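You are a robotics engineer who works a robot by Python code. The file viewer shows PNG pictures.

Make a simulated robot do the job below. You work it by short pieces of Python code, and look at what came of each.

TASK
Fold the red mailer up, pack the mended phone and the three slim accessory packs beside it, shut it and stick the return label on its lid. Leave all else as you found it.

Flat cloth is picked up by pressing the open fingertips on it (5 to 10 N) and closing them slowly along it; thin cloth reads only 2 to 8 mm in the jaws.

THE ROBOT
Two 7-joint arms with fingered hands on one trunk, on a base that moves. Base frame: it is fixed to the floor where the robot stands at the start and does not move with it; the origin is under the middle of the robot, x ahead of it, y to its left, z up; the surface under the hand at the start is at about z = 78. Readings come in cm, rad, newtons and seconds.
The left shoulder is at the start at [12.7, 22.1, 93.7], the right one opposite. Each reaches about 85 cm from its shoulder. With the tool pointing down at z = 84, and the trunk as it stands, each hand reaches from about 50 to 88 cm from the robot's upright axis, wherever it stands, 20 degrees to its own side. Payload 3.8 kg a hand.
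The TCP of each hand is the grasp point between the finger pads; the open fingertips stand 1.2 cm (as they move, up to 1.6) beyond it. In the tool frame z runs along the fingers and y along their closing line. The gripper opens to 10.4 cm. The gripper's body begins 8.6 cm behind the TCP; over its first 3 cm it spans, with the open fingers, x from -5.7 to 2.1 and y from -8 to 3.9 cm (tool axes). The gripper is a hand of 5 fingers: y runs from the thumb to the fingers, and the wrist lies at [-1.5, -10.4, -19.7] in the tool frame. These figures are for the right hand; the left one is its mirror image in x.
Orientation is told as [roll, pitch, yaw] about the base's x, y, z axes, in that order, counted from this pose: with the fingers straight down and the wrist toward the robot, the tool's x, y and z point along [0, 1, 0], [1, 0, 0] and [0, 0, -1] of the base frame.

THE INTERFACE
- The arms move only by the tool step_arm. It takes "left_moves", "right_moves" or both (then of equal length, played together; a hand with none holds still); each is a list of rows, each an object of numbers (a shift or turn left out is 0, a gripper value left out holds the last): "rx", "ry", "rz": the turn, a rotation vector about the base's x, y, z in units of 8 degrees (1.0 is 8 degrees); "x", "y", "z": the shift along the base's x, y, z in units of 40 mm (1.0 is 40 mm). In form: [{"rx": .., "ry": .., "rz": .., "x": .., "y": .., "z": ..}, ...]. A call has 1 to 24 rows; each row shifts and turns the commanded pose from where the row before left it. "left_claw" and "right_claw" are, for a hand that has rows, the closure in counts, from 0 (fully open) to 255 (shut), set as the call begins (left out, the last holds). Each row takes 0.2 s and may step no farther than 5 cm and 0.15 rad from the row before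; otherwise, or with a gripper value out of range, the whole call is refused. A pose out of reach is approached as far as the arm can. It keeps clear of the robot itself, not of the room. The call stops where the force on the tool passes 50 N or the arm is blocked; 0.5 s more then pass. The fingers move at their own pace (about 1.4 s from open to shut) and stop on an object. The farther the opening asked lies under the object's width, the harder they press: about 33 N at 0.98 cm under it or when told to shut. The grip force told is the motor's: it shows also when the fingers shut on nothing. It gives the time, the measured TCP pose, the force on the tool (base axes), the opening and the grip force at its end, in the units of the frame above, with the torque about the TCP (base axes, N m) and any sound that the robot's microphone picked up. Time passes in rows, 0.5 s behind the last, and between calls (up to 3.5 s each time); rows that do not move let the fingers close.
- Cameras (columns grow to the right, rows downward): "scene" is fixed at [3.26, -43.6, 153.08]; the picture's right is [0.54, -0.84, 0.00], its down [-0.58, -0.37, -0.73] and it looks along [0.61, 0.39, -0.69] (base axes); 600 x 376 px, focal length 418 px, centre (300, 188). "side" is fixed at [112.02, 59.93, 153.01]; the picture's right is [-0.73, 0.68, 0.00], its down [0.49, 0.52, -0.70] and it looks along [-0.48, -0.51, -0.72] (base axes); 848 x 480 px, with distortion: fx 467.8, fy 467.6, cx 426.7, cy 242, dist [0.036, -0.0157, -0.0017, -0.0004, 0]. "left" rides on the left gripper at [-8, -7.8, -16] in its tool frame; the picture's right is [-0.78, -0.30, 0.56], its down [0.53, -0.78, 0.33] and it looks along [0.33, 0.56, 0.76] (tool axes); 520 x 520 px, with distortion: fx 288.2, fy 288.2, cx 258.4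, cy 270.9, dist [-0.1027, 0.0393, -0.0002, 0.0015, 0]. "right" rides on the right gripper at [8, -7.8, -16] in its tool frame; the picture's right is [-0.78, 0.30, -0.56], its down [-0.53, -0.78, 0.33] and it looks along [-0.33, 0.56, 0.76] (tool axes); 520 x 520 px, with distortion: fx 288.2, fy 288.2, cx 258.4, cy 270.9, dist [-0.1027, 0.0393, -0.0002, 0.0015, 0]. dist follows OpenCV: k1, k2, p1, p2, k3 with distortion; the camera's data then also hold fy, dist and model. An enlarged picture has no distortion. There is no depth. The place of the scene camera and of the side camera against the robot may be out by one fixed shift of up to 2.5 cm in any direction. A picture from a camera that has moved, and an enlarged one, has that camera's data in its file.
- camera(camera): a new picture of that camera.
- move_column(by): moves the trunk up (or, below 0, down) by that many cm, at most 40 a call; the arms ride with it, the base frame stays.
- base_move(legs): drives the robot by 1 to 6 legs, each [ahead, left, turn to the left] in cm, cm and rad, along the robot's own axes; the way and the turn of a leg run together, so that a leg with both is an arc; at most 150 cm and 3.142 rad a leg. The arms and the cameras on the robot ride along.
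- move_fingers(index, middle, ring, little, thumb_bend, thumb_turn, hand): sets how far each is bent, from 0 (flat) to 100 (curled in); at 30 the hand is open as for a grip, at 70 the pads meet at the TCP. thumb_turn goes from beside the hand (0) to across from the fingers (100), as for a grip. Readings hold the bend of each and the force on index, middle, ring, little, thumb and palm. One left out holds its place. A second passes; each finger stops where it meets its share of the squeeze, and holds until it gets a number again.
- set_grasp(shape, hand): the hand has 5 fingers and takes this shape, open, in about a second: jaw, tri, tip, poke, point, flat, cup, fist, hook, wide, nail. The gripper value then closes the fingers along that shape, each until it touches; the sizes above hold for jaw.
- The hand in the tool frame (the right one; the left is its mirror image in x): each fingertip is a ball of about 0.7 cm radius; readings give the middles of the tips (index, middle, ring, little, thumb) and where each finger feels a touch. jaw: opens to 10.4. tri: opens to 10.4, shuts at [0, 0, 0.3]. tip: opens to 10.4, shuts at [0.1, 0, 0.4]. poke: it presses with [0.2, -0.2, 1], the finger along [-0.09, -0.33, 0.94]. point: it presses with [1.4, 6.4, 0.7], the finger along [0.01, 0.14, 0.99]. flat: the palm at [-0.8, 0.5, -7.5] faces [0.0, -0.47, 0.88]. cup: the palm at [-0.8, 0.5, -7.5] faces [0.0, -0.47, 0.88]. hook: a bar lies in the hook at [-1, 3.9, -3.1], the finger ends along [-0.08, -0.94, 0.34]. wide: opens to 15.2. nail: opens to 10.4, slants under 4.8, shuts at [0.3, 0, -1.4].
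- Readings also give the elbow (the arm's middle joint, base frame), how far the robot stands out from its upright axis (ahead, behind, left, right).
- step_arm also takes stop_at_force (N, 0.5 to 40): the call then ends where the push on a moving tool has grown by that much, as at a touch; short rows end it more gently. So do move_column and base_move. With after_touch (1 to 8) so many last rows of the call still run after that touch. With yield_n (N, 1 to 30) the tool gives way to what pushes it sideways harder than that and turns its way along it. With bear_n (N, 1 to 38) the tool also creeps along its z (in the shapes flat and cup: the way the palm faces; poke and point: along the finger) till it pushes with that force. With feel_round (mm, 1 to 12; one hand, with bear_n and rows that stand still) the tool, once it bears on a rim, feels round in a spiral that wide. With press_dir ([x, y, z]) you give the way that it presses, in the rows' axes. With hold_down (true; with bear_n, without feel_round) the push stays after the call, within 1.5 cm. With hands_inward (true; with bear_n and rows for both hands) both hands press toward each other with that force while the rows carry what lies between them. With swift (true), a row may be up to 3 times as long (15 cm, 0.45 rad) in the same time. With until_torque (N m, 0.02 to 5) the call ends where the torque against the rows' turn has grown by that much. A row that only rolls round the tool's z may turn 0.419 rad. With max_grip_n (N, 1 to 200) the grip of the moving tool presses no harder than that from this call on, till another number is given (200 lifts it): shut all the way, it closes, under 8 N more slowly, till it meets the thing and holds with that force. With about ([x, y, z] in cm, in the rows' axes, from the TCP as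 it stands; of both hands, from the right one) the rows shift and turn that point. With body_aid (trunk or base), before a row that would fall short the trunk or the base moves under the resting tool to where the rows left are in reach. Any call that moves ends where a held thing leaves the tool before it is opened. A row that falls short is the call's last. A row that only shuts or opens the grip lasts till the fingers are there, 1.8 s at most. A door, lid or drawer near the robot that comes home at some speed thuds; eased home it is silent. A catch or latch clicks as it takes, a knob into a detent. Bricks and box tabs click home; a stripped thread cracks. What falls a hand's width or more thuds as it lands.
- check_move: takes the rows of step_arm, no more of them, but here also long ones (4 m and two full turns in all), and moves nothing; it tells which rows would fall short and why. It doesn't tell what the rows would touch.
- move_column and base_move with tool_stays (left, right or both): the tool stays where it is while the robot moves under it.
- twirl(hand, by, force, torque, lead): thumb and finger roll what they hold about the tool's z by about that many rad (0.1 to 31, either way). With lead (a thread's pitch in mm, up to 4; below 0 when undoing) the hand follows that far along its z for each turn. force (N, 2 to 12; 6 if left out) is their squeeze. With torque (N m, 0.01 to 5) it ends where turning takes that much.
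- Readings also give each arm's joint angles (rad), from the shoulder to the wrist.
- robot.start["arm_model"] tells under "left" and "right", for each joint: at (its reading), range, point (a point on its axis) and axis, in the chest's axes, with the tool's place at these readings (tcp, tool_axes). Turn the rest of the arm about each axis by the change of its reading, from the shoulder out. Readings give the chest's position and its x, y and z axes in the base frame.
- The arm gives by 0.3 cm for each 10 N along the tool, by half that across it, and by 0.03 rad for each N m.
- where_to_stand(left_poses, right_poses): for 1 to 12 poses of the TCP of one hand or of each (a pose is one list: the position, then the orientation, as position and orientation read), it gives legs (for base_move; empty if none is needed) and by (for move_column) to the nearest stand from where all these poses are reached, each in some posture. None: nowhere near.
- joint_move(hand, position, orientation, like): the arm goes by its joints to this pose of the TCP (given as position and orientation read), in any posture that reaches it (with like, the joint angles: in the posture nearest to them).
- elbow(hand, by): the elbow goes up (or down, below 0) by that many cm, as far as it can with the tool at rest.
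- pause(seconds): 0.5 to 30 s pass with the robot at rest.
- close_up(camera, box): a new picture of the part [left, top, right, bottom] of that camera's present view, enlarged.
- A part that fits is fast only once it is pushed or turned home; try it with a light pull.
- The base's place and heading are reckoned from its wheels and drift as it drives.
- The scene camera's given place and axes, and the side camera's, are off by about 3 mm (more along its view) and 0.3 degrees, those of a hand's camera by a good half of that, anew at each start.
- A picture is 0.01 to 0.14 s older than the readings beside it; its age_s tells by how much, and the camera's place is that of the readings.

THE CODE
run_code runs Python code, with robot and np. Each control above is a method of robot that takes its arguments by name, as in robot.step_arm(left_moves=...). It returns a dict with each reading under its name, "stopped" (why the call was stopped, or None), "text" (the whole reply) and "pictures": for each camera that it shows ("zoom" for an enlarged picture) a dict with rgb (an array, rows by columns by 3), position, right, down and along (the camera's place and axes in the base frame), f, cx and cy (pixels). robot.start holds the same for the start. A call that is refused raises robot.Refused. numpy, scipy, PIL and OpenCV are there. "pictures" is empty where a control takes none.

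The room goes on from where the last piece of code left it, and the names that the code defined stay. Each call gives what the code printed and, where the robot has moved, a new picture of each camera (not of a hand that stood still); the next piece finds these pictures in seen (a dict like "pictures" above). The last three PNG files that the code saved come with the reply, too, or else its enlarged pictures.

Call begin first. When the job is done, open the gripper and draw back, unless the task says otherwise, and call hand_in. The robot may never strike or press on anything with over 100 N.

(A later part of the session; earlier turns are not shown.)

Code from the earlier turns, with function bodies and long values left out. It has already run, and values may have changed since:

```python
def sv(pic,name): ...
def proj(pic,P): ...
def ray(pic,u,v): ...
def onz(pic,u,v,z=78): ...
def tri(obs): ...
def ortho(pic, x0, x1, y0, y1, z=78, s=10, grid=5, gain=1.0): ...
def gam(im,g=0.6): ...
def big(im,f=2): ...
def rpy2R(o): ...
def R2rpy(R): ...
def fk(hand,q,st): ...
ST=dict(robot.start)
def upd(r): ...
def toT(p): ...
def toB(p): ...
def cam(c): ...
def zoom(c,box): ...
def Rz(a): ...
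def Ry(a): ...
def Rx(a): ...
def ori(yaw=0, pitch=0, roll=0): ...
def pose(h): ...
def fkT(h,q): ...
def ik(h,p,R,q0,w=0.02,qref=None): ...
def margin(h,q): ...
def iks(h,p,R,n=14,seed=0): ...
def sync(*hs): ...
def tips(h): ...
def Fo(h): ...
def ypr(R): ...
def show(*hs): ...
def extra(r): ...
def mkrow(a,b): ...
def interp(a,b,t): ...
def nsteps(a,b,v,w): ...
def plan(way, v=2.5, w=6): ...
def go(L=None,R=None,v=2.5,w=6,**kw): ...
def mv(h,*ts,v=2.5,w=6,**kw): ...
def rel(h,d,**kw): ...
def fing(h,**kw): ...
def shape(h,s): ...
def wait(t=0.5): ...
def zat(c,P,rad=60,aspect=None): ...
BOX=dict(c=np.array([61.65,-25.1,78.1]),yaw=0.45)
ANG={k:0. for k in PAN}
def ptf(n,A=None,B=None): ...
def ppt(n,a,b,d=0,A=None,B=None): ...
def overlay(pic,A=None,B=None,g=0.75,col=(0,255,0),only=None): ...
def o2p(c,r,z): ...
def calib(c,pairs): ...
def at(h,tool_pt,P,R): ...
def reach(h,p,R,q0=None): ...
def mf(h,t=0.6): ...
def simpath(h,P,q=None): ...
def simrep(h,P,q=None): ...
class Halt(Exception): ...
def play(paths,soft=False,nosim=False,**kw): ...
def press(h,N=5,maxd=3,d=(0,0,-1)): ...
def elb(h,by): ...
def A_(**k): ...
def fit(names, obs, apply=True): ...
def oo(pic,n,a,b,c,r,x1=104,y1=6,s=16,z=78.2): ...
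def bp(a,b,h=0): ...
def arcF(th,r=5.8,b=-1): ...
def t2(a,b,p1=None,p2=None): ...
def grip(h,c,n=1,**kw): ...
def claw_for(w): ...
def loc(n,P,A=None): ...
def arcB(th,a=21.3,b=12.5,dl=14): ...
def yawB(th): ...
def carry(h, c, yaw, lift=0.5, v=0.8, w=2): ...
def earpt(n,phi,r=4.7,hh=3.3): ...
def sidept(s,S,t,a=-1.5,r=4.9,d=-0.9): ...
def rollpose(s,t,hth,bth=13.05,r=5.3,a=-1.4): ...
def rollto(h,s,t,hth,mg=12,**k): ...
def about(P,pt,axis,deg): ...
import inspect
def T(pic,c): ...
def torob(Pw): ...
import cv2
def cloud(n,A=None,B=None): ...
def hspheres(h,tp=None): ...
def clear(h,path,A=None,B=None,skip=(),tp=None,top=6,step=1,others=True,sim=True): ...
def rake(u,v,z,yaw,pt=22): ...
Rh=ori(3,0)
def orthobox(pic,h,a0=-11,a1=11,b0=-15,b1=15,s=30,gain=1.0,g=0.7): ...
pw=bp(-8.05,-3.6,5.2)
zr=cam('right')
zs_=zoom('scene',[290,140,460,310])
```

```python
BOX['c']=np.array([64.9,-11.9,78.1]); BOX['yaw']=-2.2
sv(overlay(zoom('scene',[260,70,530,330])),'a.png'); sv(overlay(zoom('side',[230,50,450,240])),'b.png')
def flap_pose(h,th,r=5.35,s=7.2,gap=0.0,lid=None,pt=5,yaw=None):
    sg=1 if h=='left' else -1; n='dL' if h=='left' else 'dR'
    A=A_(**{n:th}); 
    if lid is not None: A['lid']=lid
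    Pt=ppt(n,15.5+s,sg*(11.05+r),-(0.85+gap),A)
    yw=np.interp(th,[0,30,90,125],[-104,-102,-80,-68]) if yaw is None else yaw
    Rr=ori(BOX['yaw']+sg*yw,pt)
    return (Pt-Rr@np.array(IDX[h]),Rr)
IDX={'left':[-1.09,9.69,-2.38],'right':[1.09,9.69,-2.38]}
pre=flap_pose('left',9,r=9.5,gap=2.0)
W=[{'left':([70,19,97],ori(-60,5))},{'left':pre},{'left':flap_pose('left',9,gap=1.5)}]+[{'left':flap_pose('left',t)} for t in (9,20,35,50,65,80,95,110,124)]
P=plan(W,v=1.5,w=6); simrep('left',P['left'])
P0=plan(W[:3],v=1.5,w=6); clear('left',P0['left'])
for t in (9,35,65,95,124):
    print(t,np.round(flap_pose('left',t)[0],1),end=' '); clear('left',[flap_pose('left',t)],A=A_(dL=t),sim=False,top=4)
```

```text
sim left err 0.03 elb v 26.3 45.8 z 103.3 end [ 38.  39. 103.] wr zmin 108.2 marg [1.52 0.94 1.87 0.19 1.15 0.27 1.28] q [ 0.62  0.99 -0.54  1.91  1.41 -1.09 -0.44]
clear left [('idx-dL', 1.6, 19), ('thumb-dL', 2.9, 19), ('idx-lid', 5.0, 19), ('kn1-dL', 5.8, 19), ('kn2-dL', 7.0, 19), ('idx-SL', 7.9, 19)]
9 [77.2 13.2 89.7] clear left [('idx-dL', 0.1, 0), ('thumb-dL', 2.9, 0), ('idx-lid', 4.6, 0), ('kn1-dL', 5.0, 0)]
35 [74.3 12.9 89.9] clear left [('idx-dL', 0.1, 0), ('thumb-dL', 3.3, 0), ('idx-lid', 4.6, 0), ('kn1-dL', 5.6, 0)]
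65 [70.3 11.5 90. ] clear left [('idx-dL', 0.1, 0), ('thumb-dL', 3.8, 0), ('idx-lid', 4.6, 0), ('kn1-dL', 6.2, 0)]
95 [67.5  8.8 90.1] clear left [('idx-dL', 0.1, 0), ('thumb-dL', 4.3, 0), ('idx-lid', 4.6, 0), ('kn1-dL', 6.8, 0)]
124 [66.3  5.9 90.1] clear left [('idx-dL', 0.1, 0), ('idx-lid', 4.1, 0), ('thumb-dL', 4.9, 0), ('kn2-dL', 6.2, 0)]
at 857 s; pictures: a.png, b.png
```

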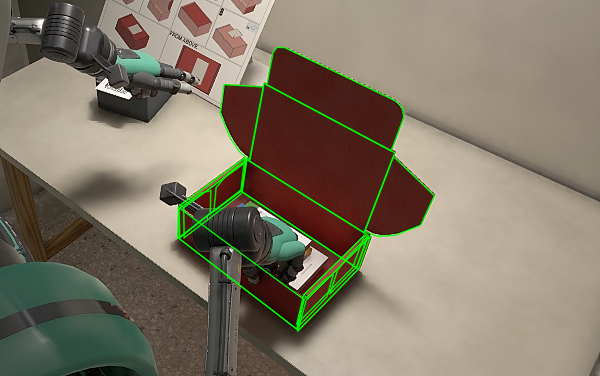

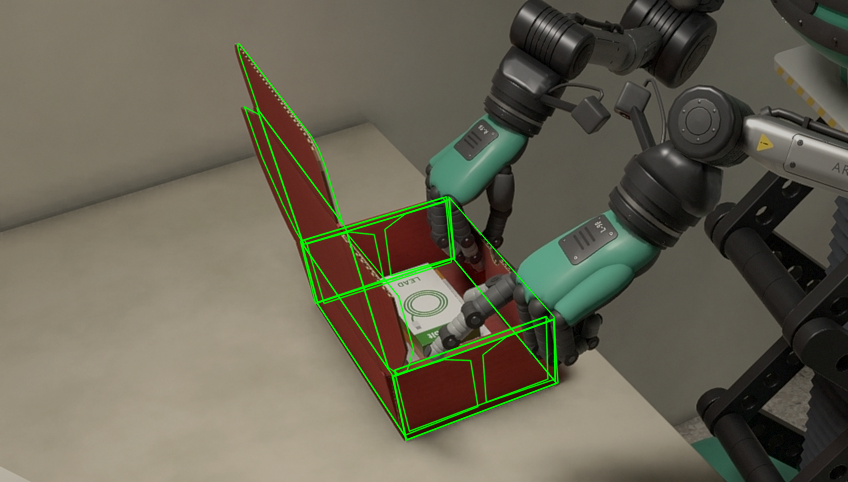

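```python
sync('left')
play(plan(W[:3],v=1.8,w=6)); show('left'); print(tips('left')[0])
s1=overlay(zoom('scene',[270,70,470,270]))
def arcflap(h,t0,t1,**kw):
    n=max(2,int(abs(t1-t0)/6)+1)
    return plan([{h:flap_pose(h,t,**kw)} for t in np.linspace(t0,t1,n)],v=0.8,w=4)
play(arcflap('left',9,55),soft=True,stop_at_force=9); show('left')
s2=overlay(zoom('scene',[270,70,470,270]),A_(dL=55)); t2_=overlay(zoom('side',[230,50,450,240]),A_(dL=55))
play(arcflap('left',55,95),soft=True,stop_at_force=9); show('left')
s3=overlay(zoom('scene',[270,70,470,270]),A_(dL=95)); t3_=overlay(zoom('side',[230,50,450,240]),A_(dL=95))
sv(np.hstack([s2,s3]),'a.png'); sv(np.vstack([t2_,t3_]),'b.png')
```

```text
L p [78.61 13.24 89.56] ypr [-105.6    5.     0.2] F [0.5 0.4 0.6] w 3.92 ff [0.1, 0.0, 0.0, 0.0, 0.0, 0.0] elb [ 51.  25. 109.] q [ 1.28  0.51 -0.68  0.57  1.54 -1.72 -1.68]
[75.43  4.31 92.86]
L p [71.56 12.12 90.02] ypr [-95.    4.9   0.2] F [ 0.7  1.9 -0.7] w 3.96 ff [2.4, 0.0, 0.0, 0.0, 0.0, 0.0] elb [ 44.  35. 104.] q [ 0.87  0.81 -0.55  1.36  1.66 -1.51 -1.2 ]
L p [67.75  8.89 90.15] ypr [-80.4   4.9   0. ] F [0.4 1.4 0. ] w 3.93 ff [1.5, 0.1, 0.0, 0.0, 0.0, 0.0] elb [ 39.  38. 103.] q [ 0.68  0.95 -0.52  1.74  1.59 -1.25 -0.8 ]
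at 868 s; pictures: scene, left, side, a.png, b.png
```

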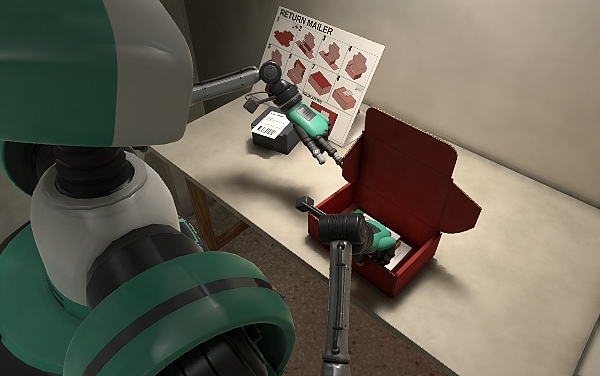

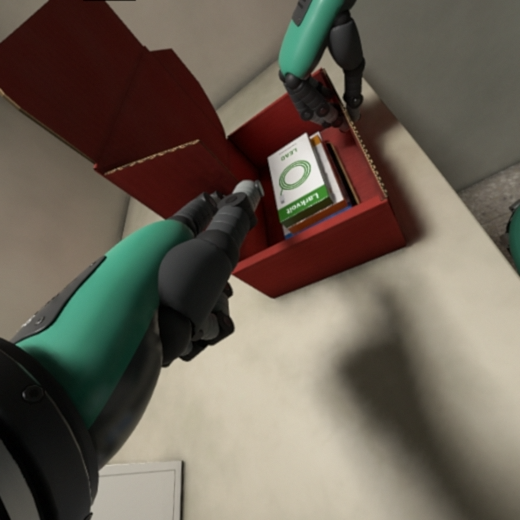

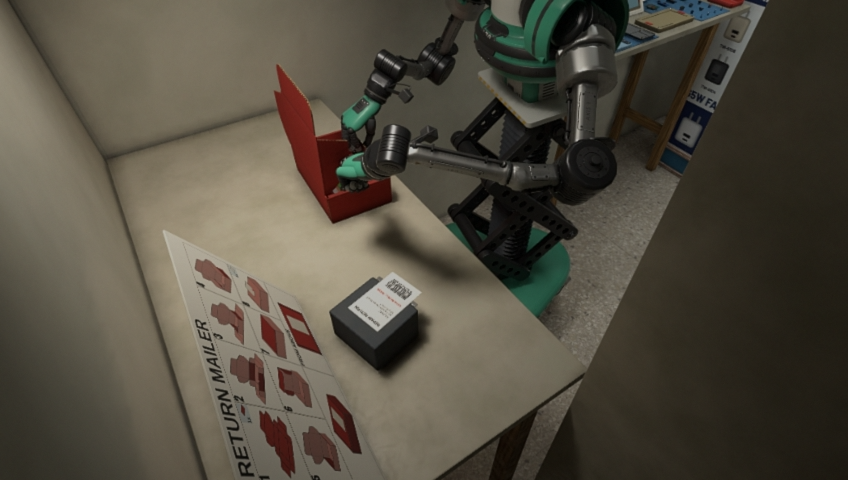

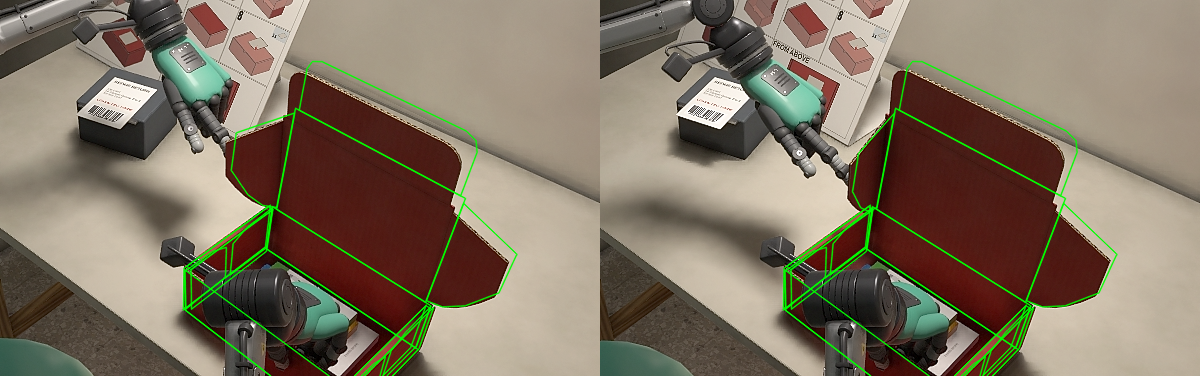

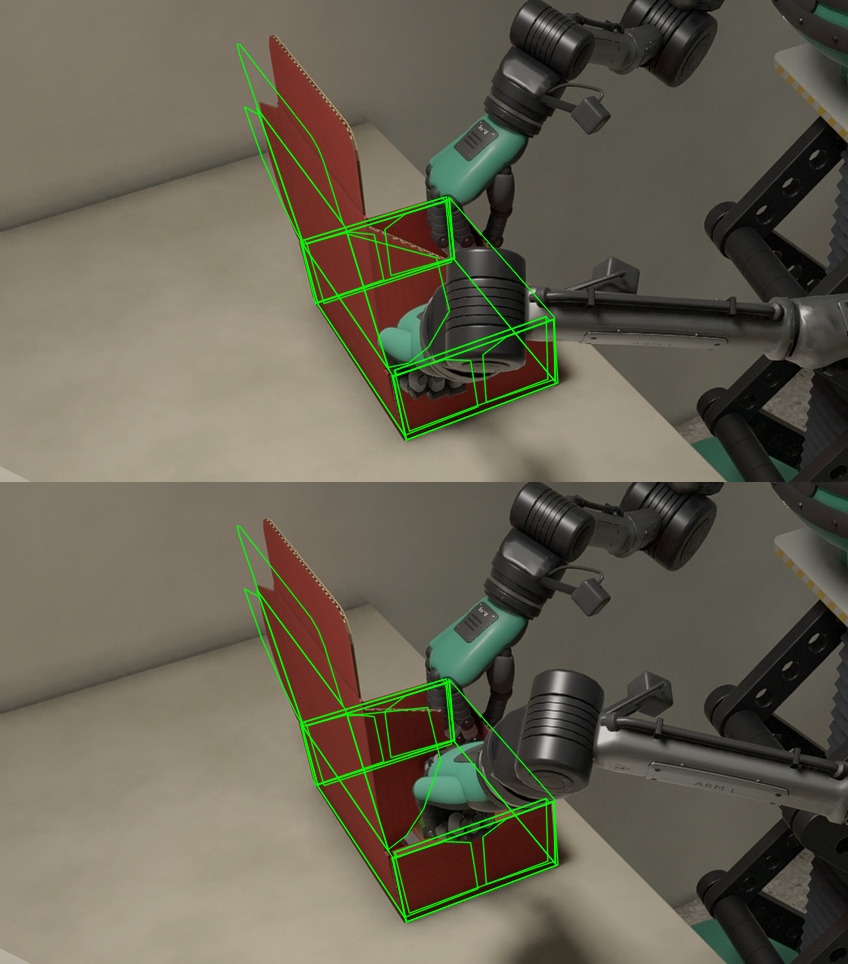

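```python
play(arcflap('left',95,115),soft=True,stop_at_force=9); show('left')
s3=zoom('scene',[270,70,470,270]); l3=cam('left')
play(arcflap('left',115,65),soft=True,stop_at_force=9); 
mv('left',flap_pose('left',65,gap=3)); show('left')
s4=zoom('scene',[270,70,470,270]); l4=cam('left'); t4=zoom('side',[230,50,450,240])
sv(np.hstack([overlay(s3,A_(dL=118,lid=2)),overlay(s4,A_(dL=85))]),'a.png'); sv(np.hstack([overlay(l3,A_(dL=118,lid=2)),overlay(l4,A_(dL=85))]),'b.png'); sv(overlay(t4,A_(dL=85)),'c.png')
```

```text
L p [66.57  6.78 90.15] ypr [-73.9   5.4  -0.1] F [ 0.8  1.4 -0.4] w 3.91 ff [1.8, 0.1, 0.0, 0.0, 0.1, 0.0] elb [ 39.  38. 103.] q [ 0.64  0.97 -0.52  1.85  1.49 -1.16 -0.6 ]
L p [71.78 14.14 89.95] ypr [-91.    5.1   0.2] F [-0.1 -0.2  0.5] w 3.88 ff [0.1, 0.0, 0.0, 0.0, 0.1, 0.1] elb [ 42.  36. 104.] q [ 0.83  0.87 -0.52  1.39  1.68 -1.48 -1.18]
at 874 s; pictures: scene, left, side, a.png, b.png, c.png
```

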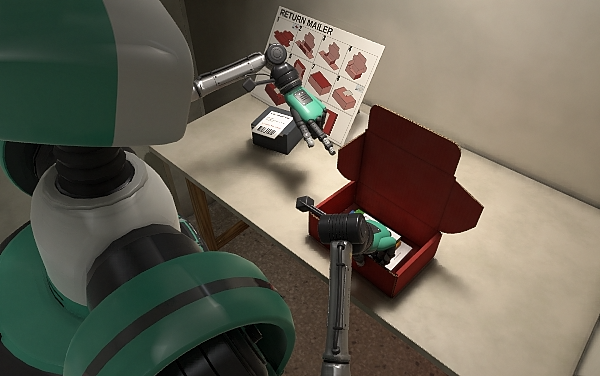

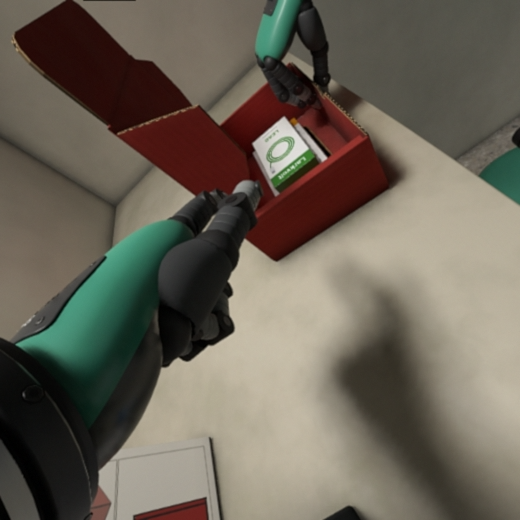

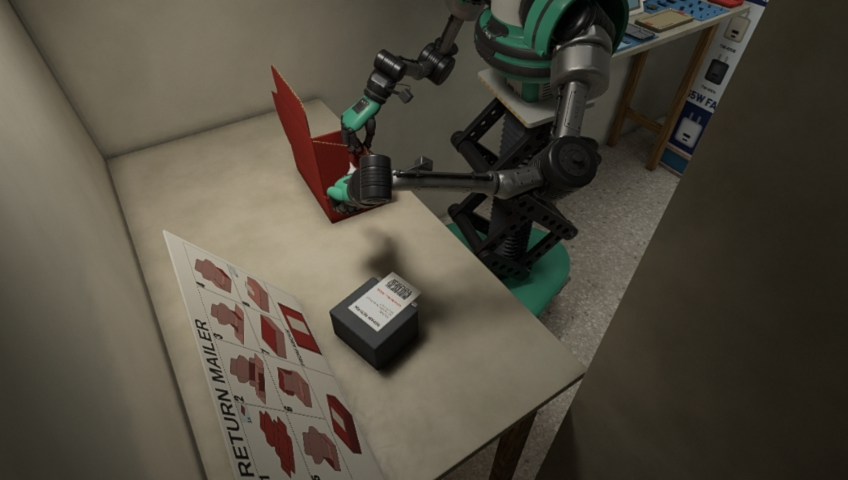

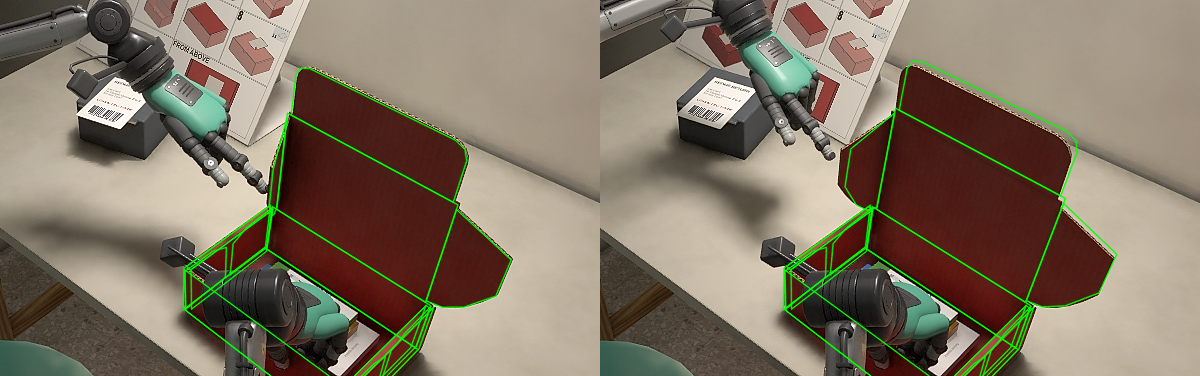

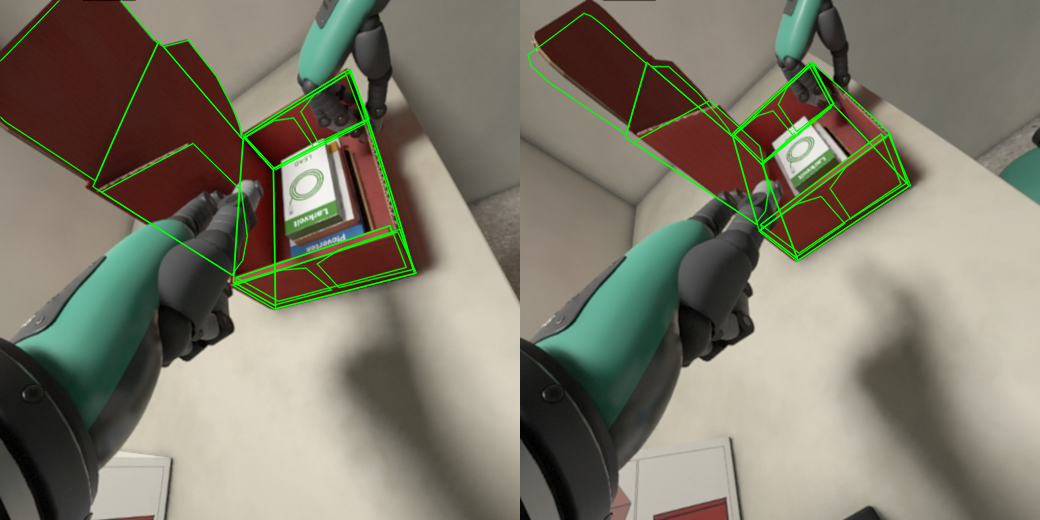

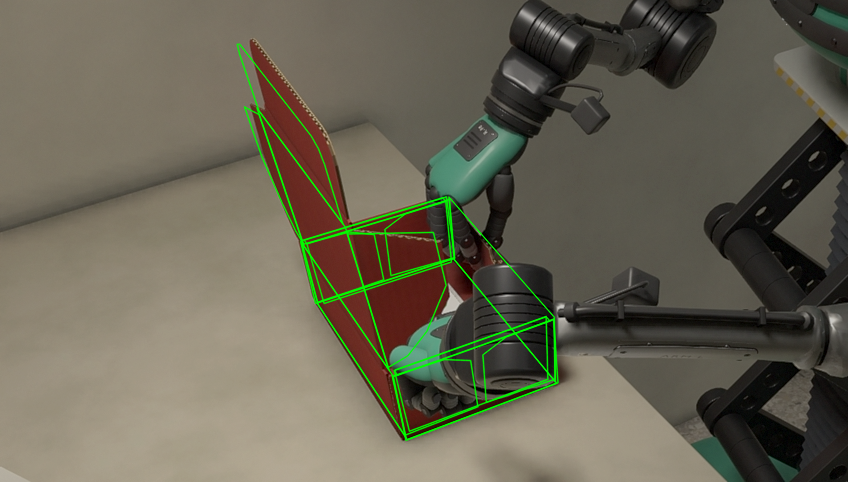

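```python
ANG['dL']=80
fit(['dL','lid'],[(s4,'dL',27.7,17.8,241,149),(s4,'dL',22.2,17.8,239,187),(s4,'dR',27.7,-17.8,515,257),(l4,'dL',27.7,17.8,198,105),(t4,'dL',27.7,17.8,442,243),(t4,'lid',30.75,-11.05,251,105)])
sv(np.hstack([overlay(s4)[:376],overlay(l4)[:376]]),'a.png')
```

```text
{'dL': 77.1, 'lid': -1.79} res [0.3  0.33 0.16 0.28 0.38 0.88]
at 874 s; pictures: a.png
```

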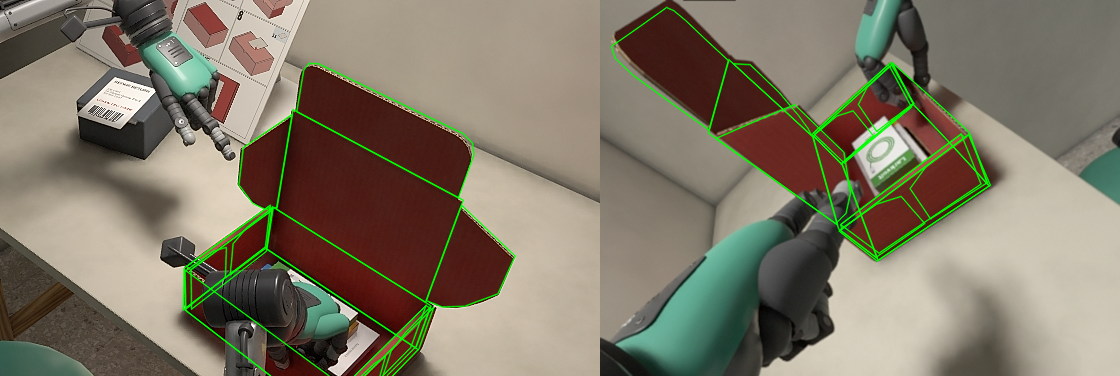

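```python
def flap_pose(h,th,r=5.35,s=7.2,gap=0.0,lid=None,pt=5,yaw=None):
    sg=1 if h=='left' else -1; n='dL' if h=='left' else 'dR'
    A=A_(**{n:th}); 
    if lid is not None: A['lid']=lid
    Pt=ppt(n,15.5+s,sg*(11.05+r),-(0.85+gap),A)
    yw=np.interp(th,[0,30,90,135],[-104,-102,-80,-60]) if yaw is None else yaw
    Rr=ori(BOX['yaw']+sg*yw,pt)
    return (Pt-Rr@np.array(IDX[h]),Rr)
mv('left',flap_pose('left',75,r=5.1,gap=0.5),v=1.2)
play(arcflap('left',77,130,r=5.1),soft=True,stop_at_force=9); show('left')
s3=zoom('scene',[270,70,470,270]); l3=cam('left')
play(arcflap('left',130,75,r=5.1),soft=True,stop_at_force=9); 
mv('left',flap_pose('left',70,gap=3)); show('left')
s4=zoom('scene',[270,70,470,270]); l4=cam('left'); t4=zoom('side',[230,50,450,240])
sv(np.hstack([overlay(s3,A_(dL=131)),overlay(s4,A_(dL=90))]),'a.png'); sv(np.hstack([overlay(l3,A_(dL=131)),overlay(l4,A_(dL=90))]),'b.png'); sv(overlay(t4,A_(dL=90)),'c.png')
```

```text
L p [65.6   5.33 90.  ] ypr [-64.5   5.4  -0. ] F [ 0.3  1.4 -0.6] w 3.89 ff [2.0, 0.0, 0.0, 0.0, 0.0, 0.0] elb [ 38.  39. 103.] q [ 0.6   0.99 -0.54  1.97  1.33 -1.07 -0.33]
L p [70.78 13.74 89.88] ypr [-89.6   5.3  -0.1] F [ 0.2 -0.4  0.7] w 3.87 ff [0.0, 0.0, 0.0, 0.0, 0.0, 0.0] elb [ 42.  37. 104.] q [ 0.79  0.9  -0.52  1.45  1.69 -1.44 -1.12]
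at 883 s; pictures: scene, left, side, a.png, b.png, c.png
```

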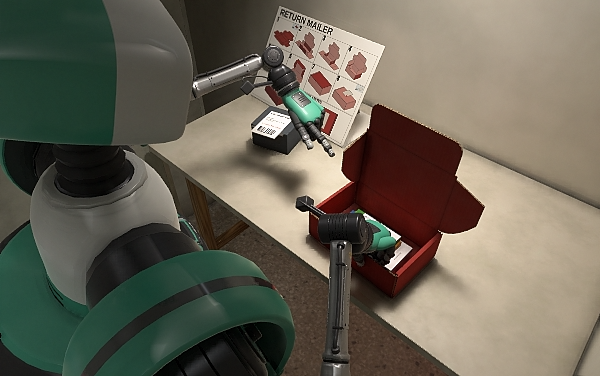

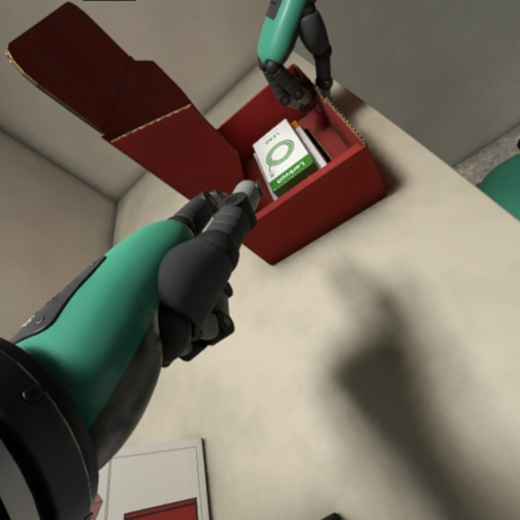

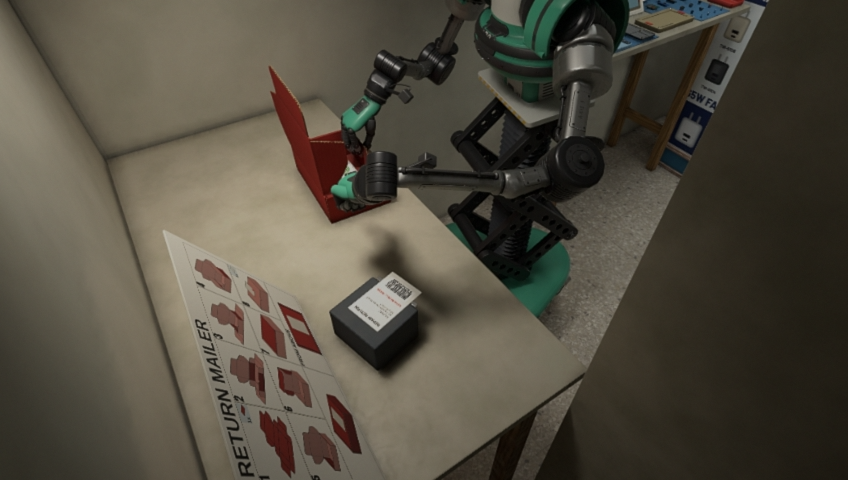

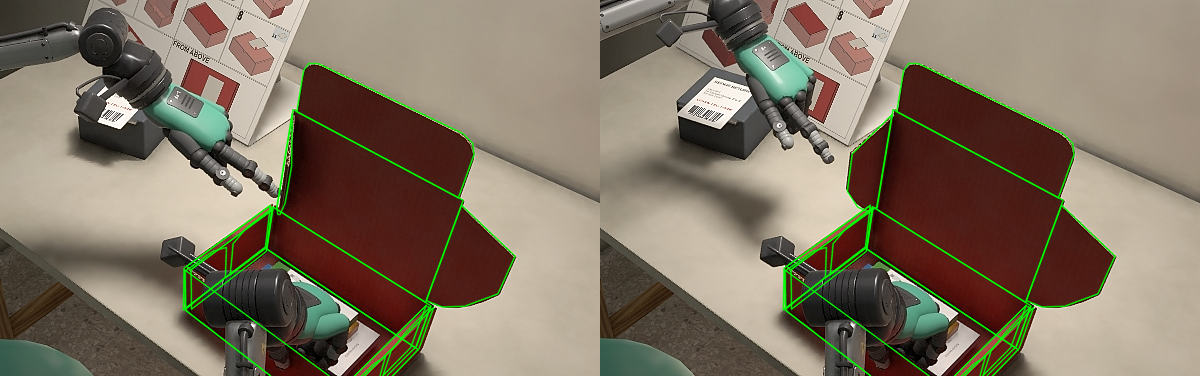

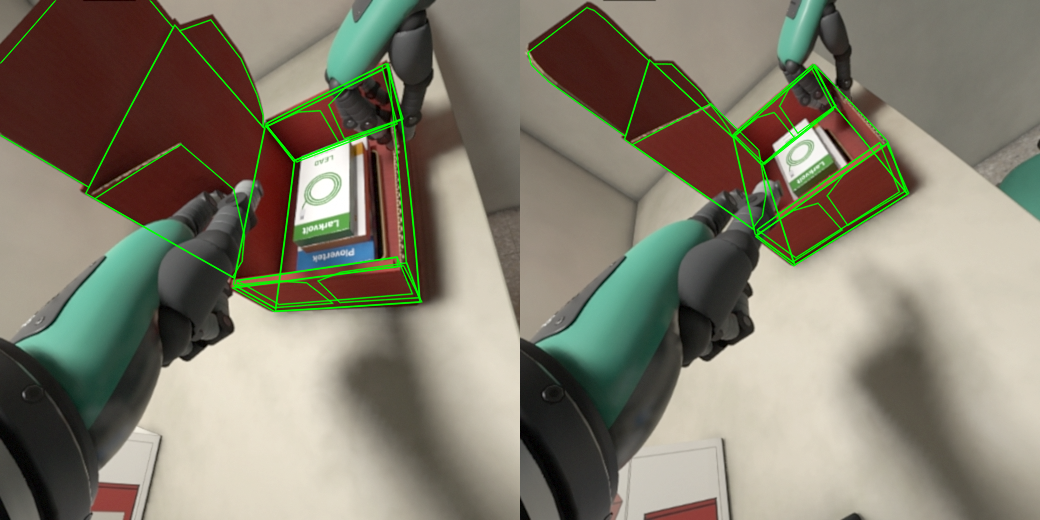

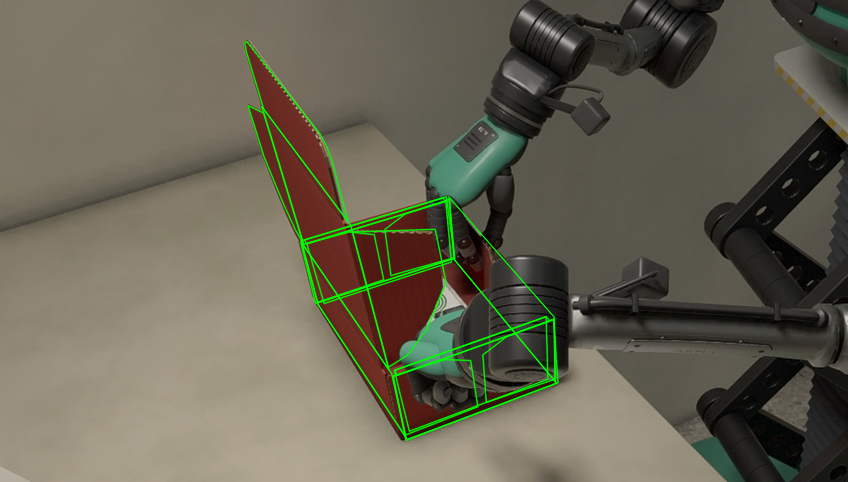

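```python
mv('left',flap_pose('left',86,r=5.1,gap=0.5),v=1.2)
play(arcflap('left',88,134,r=5.1),soft=True,stop_at_force=9)
play(arcflap('left',134,80,r=5.1),soft=True,stop_at_force=9); 
mv('left',flap_pose('left',75,gap=4)); show('left')
s4=zoom('scene',[310,90,410,190]); t4=zoom('side',[270,100,370,200])
sv(overlay(s4,A_(dL=92)),'a.png'); sv(overlay(t4,A_(dL=92)),'b.png')
ANG['dL']=92
# right hand lets go
rel('right',[0,0,0.15]); grip('right',claw_for(2.4),n=3,max_grip_n=200); sync('right'); rel('right',[0,0,6],v=1.2); show('right')
Wr=[{'right':([60,-36,96],ori(40,5))},{'right':flap_pose('right',0,r=9.5,gap=2.0)},{'right':flap_pose('right',0,gap=1.5)}]+[{'right':flap_pose('right',t)} for t in (0,20,35,50,65,80,95,110,134)]
P=plan(Wr,v=1.5,w=6); simrep('right',P['right'])
for t in (0,60,134): print(np.round(flap_pose('right',t)[0],1)); reach('right',*flap_pose('right',t))
```

```text
L p [70.51 14.64 89.91] ypr [-87.5   5.2   0.3] F [-0.9  0.3  0.6] w 3.87 ff [0.0, 0.0, 0.1, 0.1, 0.1, 0.1] elb [ 41.  38. 104.] q [ 0.76  0.94 -0.5   1.49  1.71 -1.41 -1.11]
R p [ 57.1  -15.12  89.31] ypr [ 0.2 -0.1 -0.1] F [ 0.4 -0.4  0.4] w 2.35 ff [0.0, 0.0, 0.0, 0.1, 0.0, 0.0] elb [ 25. -33.  91.] q [ 0.45  0.27 -0.65  2.17  0.11 -1.7   0.55]
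sim right err 11.14 elb v -45.1 -34.3 z 91.4 end [ 42. -34. 111.] wr zmin 105.3 marg [1.44 0.61 0.51 0.04 0.   0.25 1.05] q [ 1.52  0.21 -2.05  0.07  2.86 -1.55 -1.55]
[ 76.8 -37.5  89.7]
right err 7.38 q [ 1.51  0.23 -1.04  0.19  1.7  -1.71 -2.05] marg 0.16 elb [ 41.89 -35.2  113.85] wr [ 72.67 -46.23 109.94]
[ 69.8 -35.9  89.9]
right err 0.0 q [ 1.34  0.22 -0.19  0.37  0.96 -1.83 -1.83] marg 0.18 elb [ 40.69 -36.59 110.47] wr [ 71.47 -48.13 108.55]
[ 64.8 -28.7  89.9]
right err 0.0 q [ 0.77  0.57 -0.43  1.54  1.32 -1.44 -0.83] marg 0.57 elb [ 28.73 -43.24  98.94] wr [ 60.08 -40.16 108.56]
at 896 s; pictures: scene, right, left, side, a.png, b.png
```

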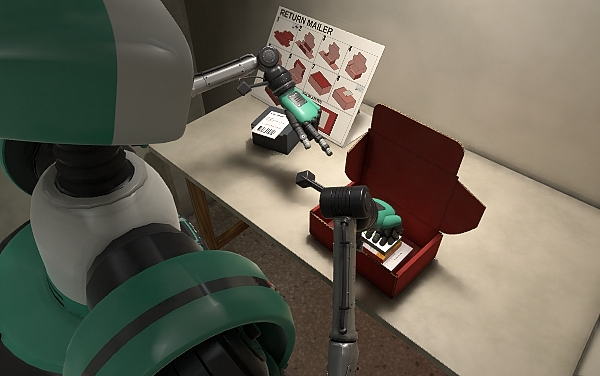

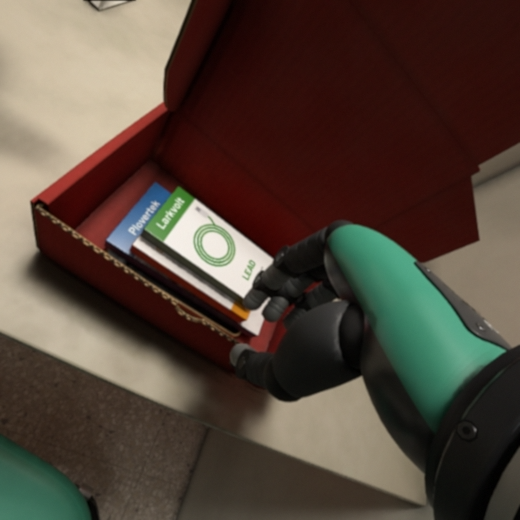

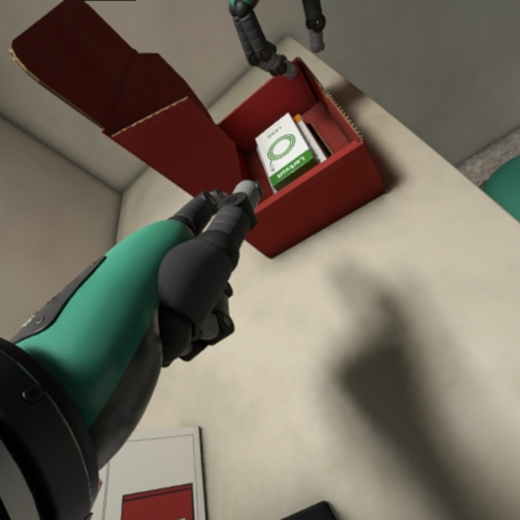

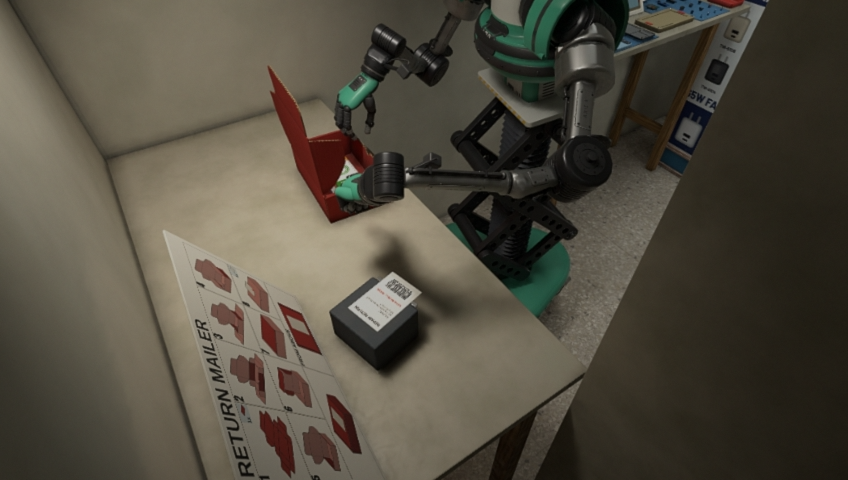

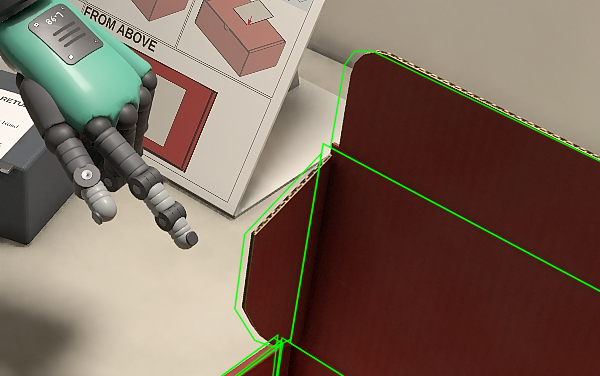

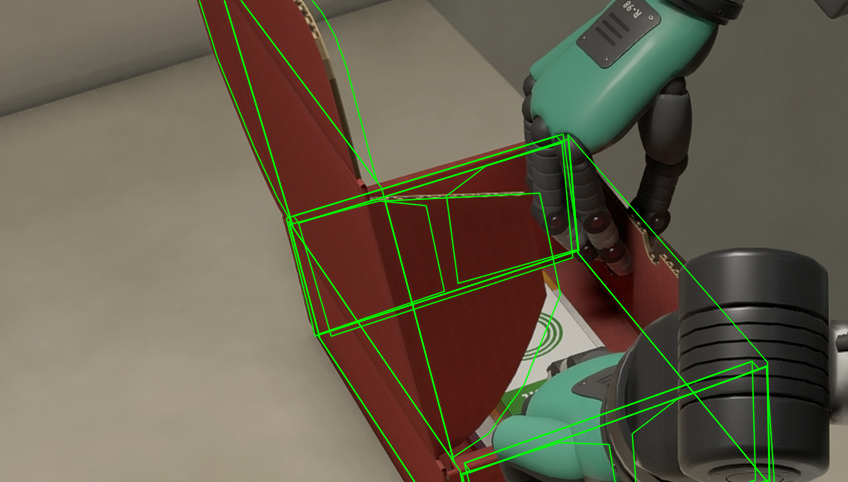

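```python
ANG['dL']=93; ANG['lid']=-3
B0=dict(c=BOX['c'].copy(),yaw=BOX['yaw'])
for cc,yw,pt in (([66,-7],-22,5),([66,-7],-22,-5),([66,-6],-26,0)):
    BOX['c']=np.array(cc+[78.1]); BOX['yaw']=yw
    Wr=[{'right':([58,-36,96],ori(40,5))},{'right':flap_pose('right',0,r=9.5,gap=2.0,pt=pt)},{'right':flap_pose('right',0,gap=1.5,pt=pt)}]+[{'right':flap_pose('right',t,pt=pt)} for t in (0,20,35,50,65,80,95,110,134)]
    P=plan(Wr,v=1.5,w=6); simrep('right',P['right'])
    so=simpath('right',P['right']); print('  wrist v min',min(o[2][1] for o in so), 'corner',bp(-8,-12.2))
BOX.update(B0)
```

```text
sim right err 0.03 elb v -45.5 -35.1 z 91.4 end [ 24. -40.  94.] wr zmin 108.1 marg [1.57 0.72 1.98 0.3  1.51 0.25 1.28] q [ 0.48  0.48 -0.32  1.98  0.91 -1.41 -0.33]
  wrist v min -52.113999505222424 corner [ 54.01 -15.31  78.1 ]
sim right err 0.02 elb v -45.5 -35.1 z 91.4 end [ 28. -41.  96.] wr zmin 109.3 marg [1.57 0.72 1.98 0.3  1.56 0.22 1.42] q [ 0.65  0.48 -0.43  1.92  0.9  -1.6  -0.22]
  wrist v min -49.14585252758908 corner [ 54.01 -15.31  78.1 ]
sim right err 0.02 elb v -45.5 -35.1 z 91.4 end [ 25. -40.  94.] wr zmin 109.3 marg [1.57 0.72 1.98 0.3  1.54 0.24 1.56] q [ 0.53  0.48 -0.4   2.03  0.82 -1.51 -0.16]
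  wrist v min -49.84080437345078 corner [ 53.46 -13.46  78.1 ]
at 896 s; pictures: none, as the robot has not moved
```

```python
P=plan([{'right':([56,-24,94],ori(15,3))},{'right':([58,-33,94],ori(40,3))}],v=2); simrep('right',P['right']); clear('right',P['right'])
play(P)
shape('right','flat'); wait(0.8)
for i in range(3): fing('right',middle=100,ring=100,little=100)
show('right'); print(ST['right_fingertips'])
mv('left',([64,15,93],ori(-40,0)),v=2)
shape('left','jaw'); wait(0.8); grip('left',claw_for(2.6),n=4); show('left')
zr=cam('left'); zs_=zoom('scene',[290,140,460,310])
sv(orthobox(zs_,7.75),'c.png')
Rh=ori(BOX['yaw'],0); pw=bp(-8.05,3.6,5.2)
P=plan([{'left':([57,5,91],Rh)},{'left':(pw+[0,0,6],Rh)},{'left':(pw,Rh)}],v=1.5); simrep('left',P['left']); clear('left',P['left'])
```

```text
sim right err 0.0 elb v -44.4 -35.2 z 91.4 end [ 22. -44.  96.] wr zmin 109.6 marg [1.55 0.72 1.98 0.23 1.71 0.35 2.53] q [ 0.48  0.64 -0.1   1.95  1.15 -1.55 -0.47]
clear right [('thumb-F', 3.4, 0), ('idx-F', 3.6, 0), ('mid-F', 3.7, 0), ('ring-F', 4.1, 0), ('ring-IR', 4.8, 1), ('ring-SR', 5.1, 1)]
R p [ 58.01 -32.91  94.13] ypr [39.8  3.1 -0.1] F [-0.1 -0.6  0.1] w 3.89 ff [0.0, 0.0, 0.0, 0.0, 0.0, 0.0] elb [ 22. -44.  96.] q [ 0.47  0.63 -0.09  1.97  1.11 -1.55 -0.42]
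[[1.23, 9.57, -2.47], [-0.98, -1.44, -4.88], [-2.33, -1.65, -5.56], [-4.02, -2.16, -5.32], [3.95, 5.7, -4.7]]
L p [64.3  14.96 92.93] ypr [-40.3  -0.    0.2] F [ 1.8 -0.2 -0.4] w 2.61 ff [0.0, 0.0, 0.0, 0.0, 0.0, 0.0] elb [ 33.  45. 113.] q [ 0.43  1.42 -0.4   2.16  1.3  -0.94  0.17]
sim left err 0.01 elb v 23.6 45.3 z 95.1 end [41. 25. 95.] wr zmin 102.9 marg [1.56 0.82 1.47 0.06 1.72 0.1  1.7 ] q [ 0.69  0.45 -1.09  2.08  0.09 -1.76  1.31]
clear left [('ring-F', 1.1, 21), ('mid-F', 1.2, 21), ('idx-F', 1.2, 21), ('thumb-F', 1.2, 19), ('lit-F', 1.4, 21), ('lit-IL', 2.6, 20)]
at 910 s; pictures: scene, right, left, side, c.png
```

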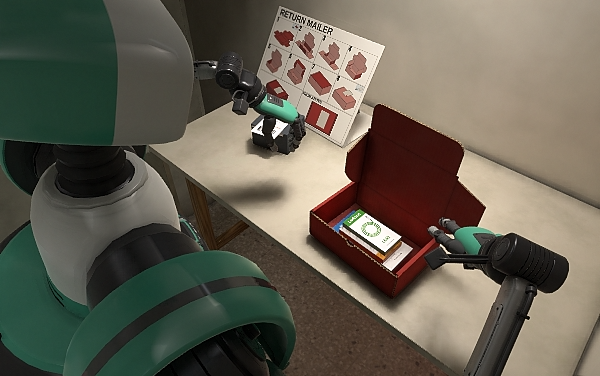

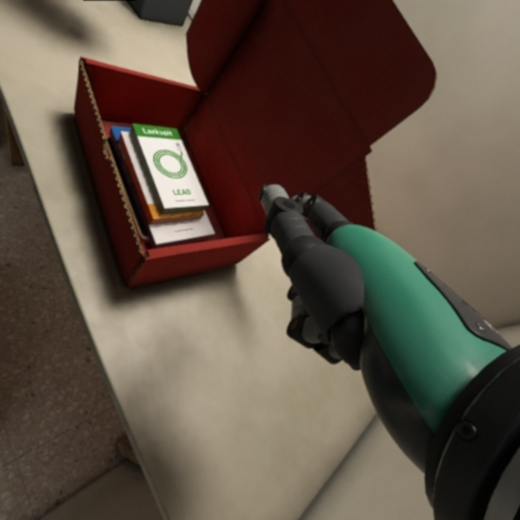

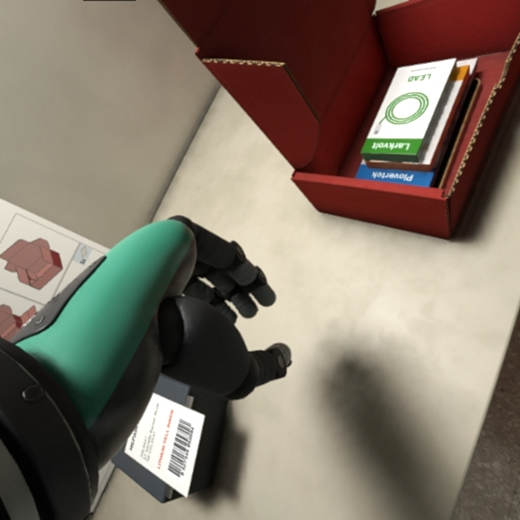

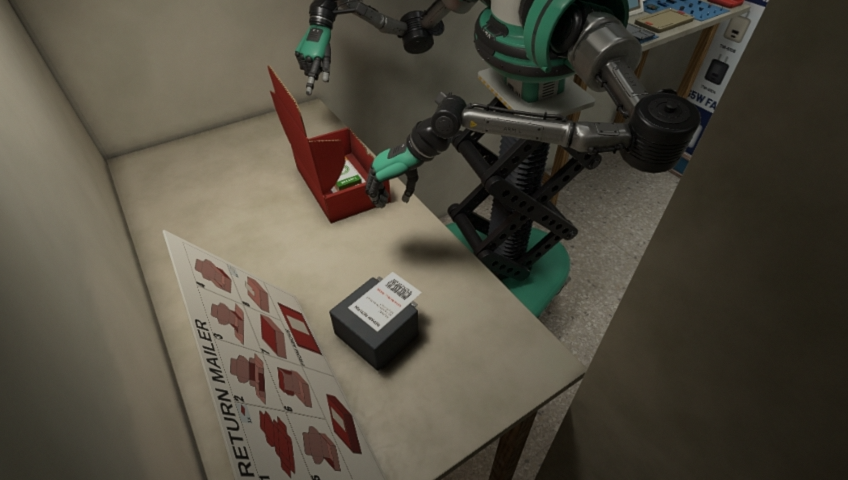

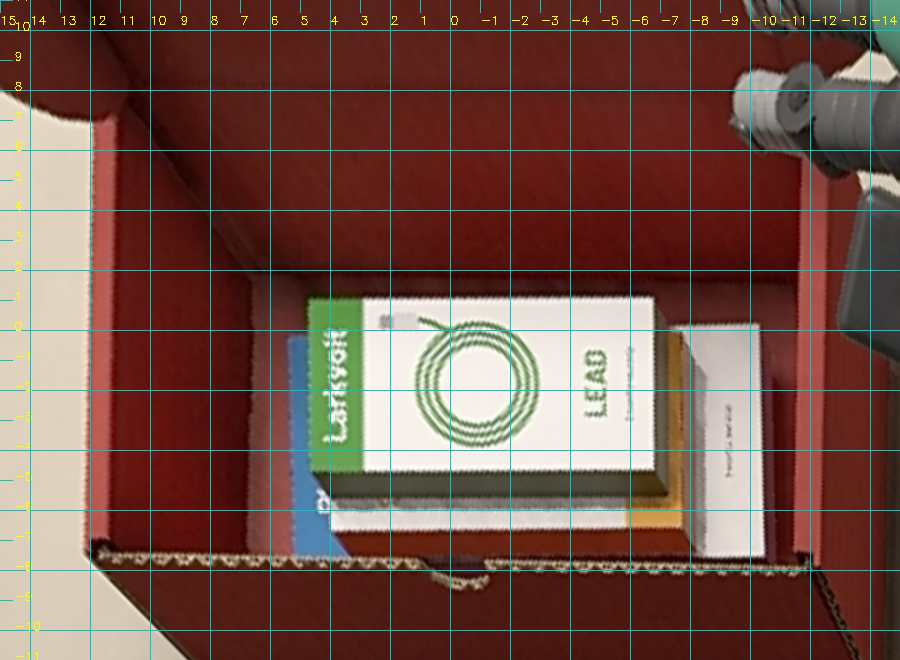

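```python
BOX['c']=bp(0.27,-0.1,0).copy(); BOX['yaw']=-3.2; ANG['F']=88.4
sync('left')
Rh=ori(BOX['yaw'],0); pw=bp(-7.95,3.6,5.2)
play(plan([{'left':([59,5,90.5],ori(-15,0))},{'left':(pw+[0,0,5.5],Rh)}],v=1.5)); show('left')
mv('left',(pw,Rh),v=0.8,soft=True,stop_at_force=4); show('left')
grip('left',255,n=5,max_grip_n=18); show('left'); print(ST['left_touch'])
carry('left',[66.0,-6.0],-22.0,lift=0.15,v=0.5,w=1.2); show('left'); print(BOX, mf('left'))
press('left',6,0.8)
zr=cam('left'); zs_=zoom('scene',[280,130,450,300])
sv(orthobox(zr,7.75),'b.png'); sv(orthobox(zs_,7.75),'c.png')
```

```text
L p [57.22 -8.07 88.86] ypr [-3.2 -0.1  0.2] F [-0.2 -0.  -0.3] w 2.61 ff [0.0, 0.0, 0.0, 0.1, 0.1, 0.0] elb [43. 24. 96.] q [ 0.74  0.42 -0.99  2.15  0.18 -1.86  1.19]
L p [57.3  -8.27 83.35] ypr [-3.2 -0.1  0.1] F [-0.6  0.9 -0.3] w 2.61 ff [0.0, 0.0, 0.0, 0.1, 0.0, 0.0] elb [41. 25. 95.] q [ 0.67  0.46 -1.06  2.08  0.11 -1.71  1.23]
L p [57.3  -8.09 83.25] ypr [-3.4 -0.3  0.1] F [ 0.4 -0.5  0.2] w 0.0 ff [8.6, 3.9, 1.7, 2.4, 16.6, 0.1] elb [41. 25. 95.] q [ 0.67  0.46 -1.06  2.08  0.11 -1.72  1.23]
[[-0.6, 0.08, 0.44], [1.1, 0.11, 0.4], [2.69, 0.08, 0.0], [4.25, -0.01, -1.16], [-0.03, -0.18, 0.28]]
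L p [59.75  0.27 83.48] ypr [-21.8  -0.2  -0.2] F [ 0.3  0.2 -1.2] w 0.0 ff [10.1, 4.1, 0.7, 0.5, 16.1, 0.0] elb [ 39.  36. 100.] q [ 0.62  0.87 -0.92  2.21  0.43 -1.31  0.92]
{'c': array([66. , -6. , 78.1]), 'yaw': -22.0} [-0.38  0.38 -1.99]
press left 5.7 first touch [59.87  0.34 83.32] now [59.7   0.33 83.24]
at 928 s; pictures: scene, left, side, b.png, c.png
```

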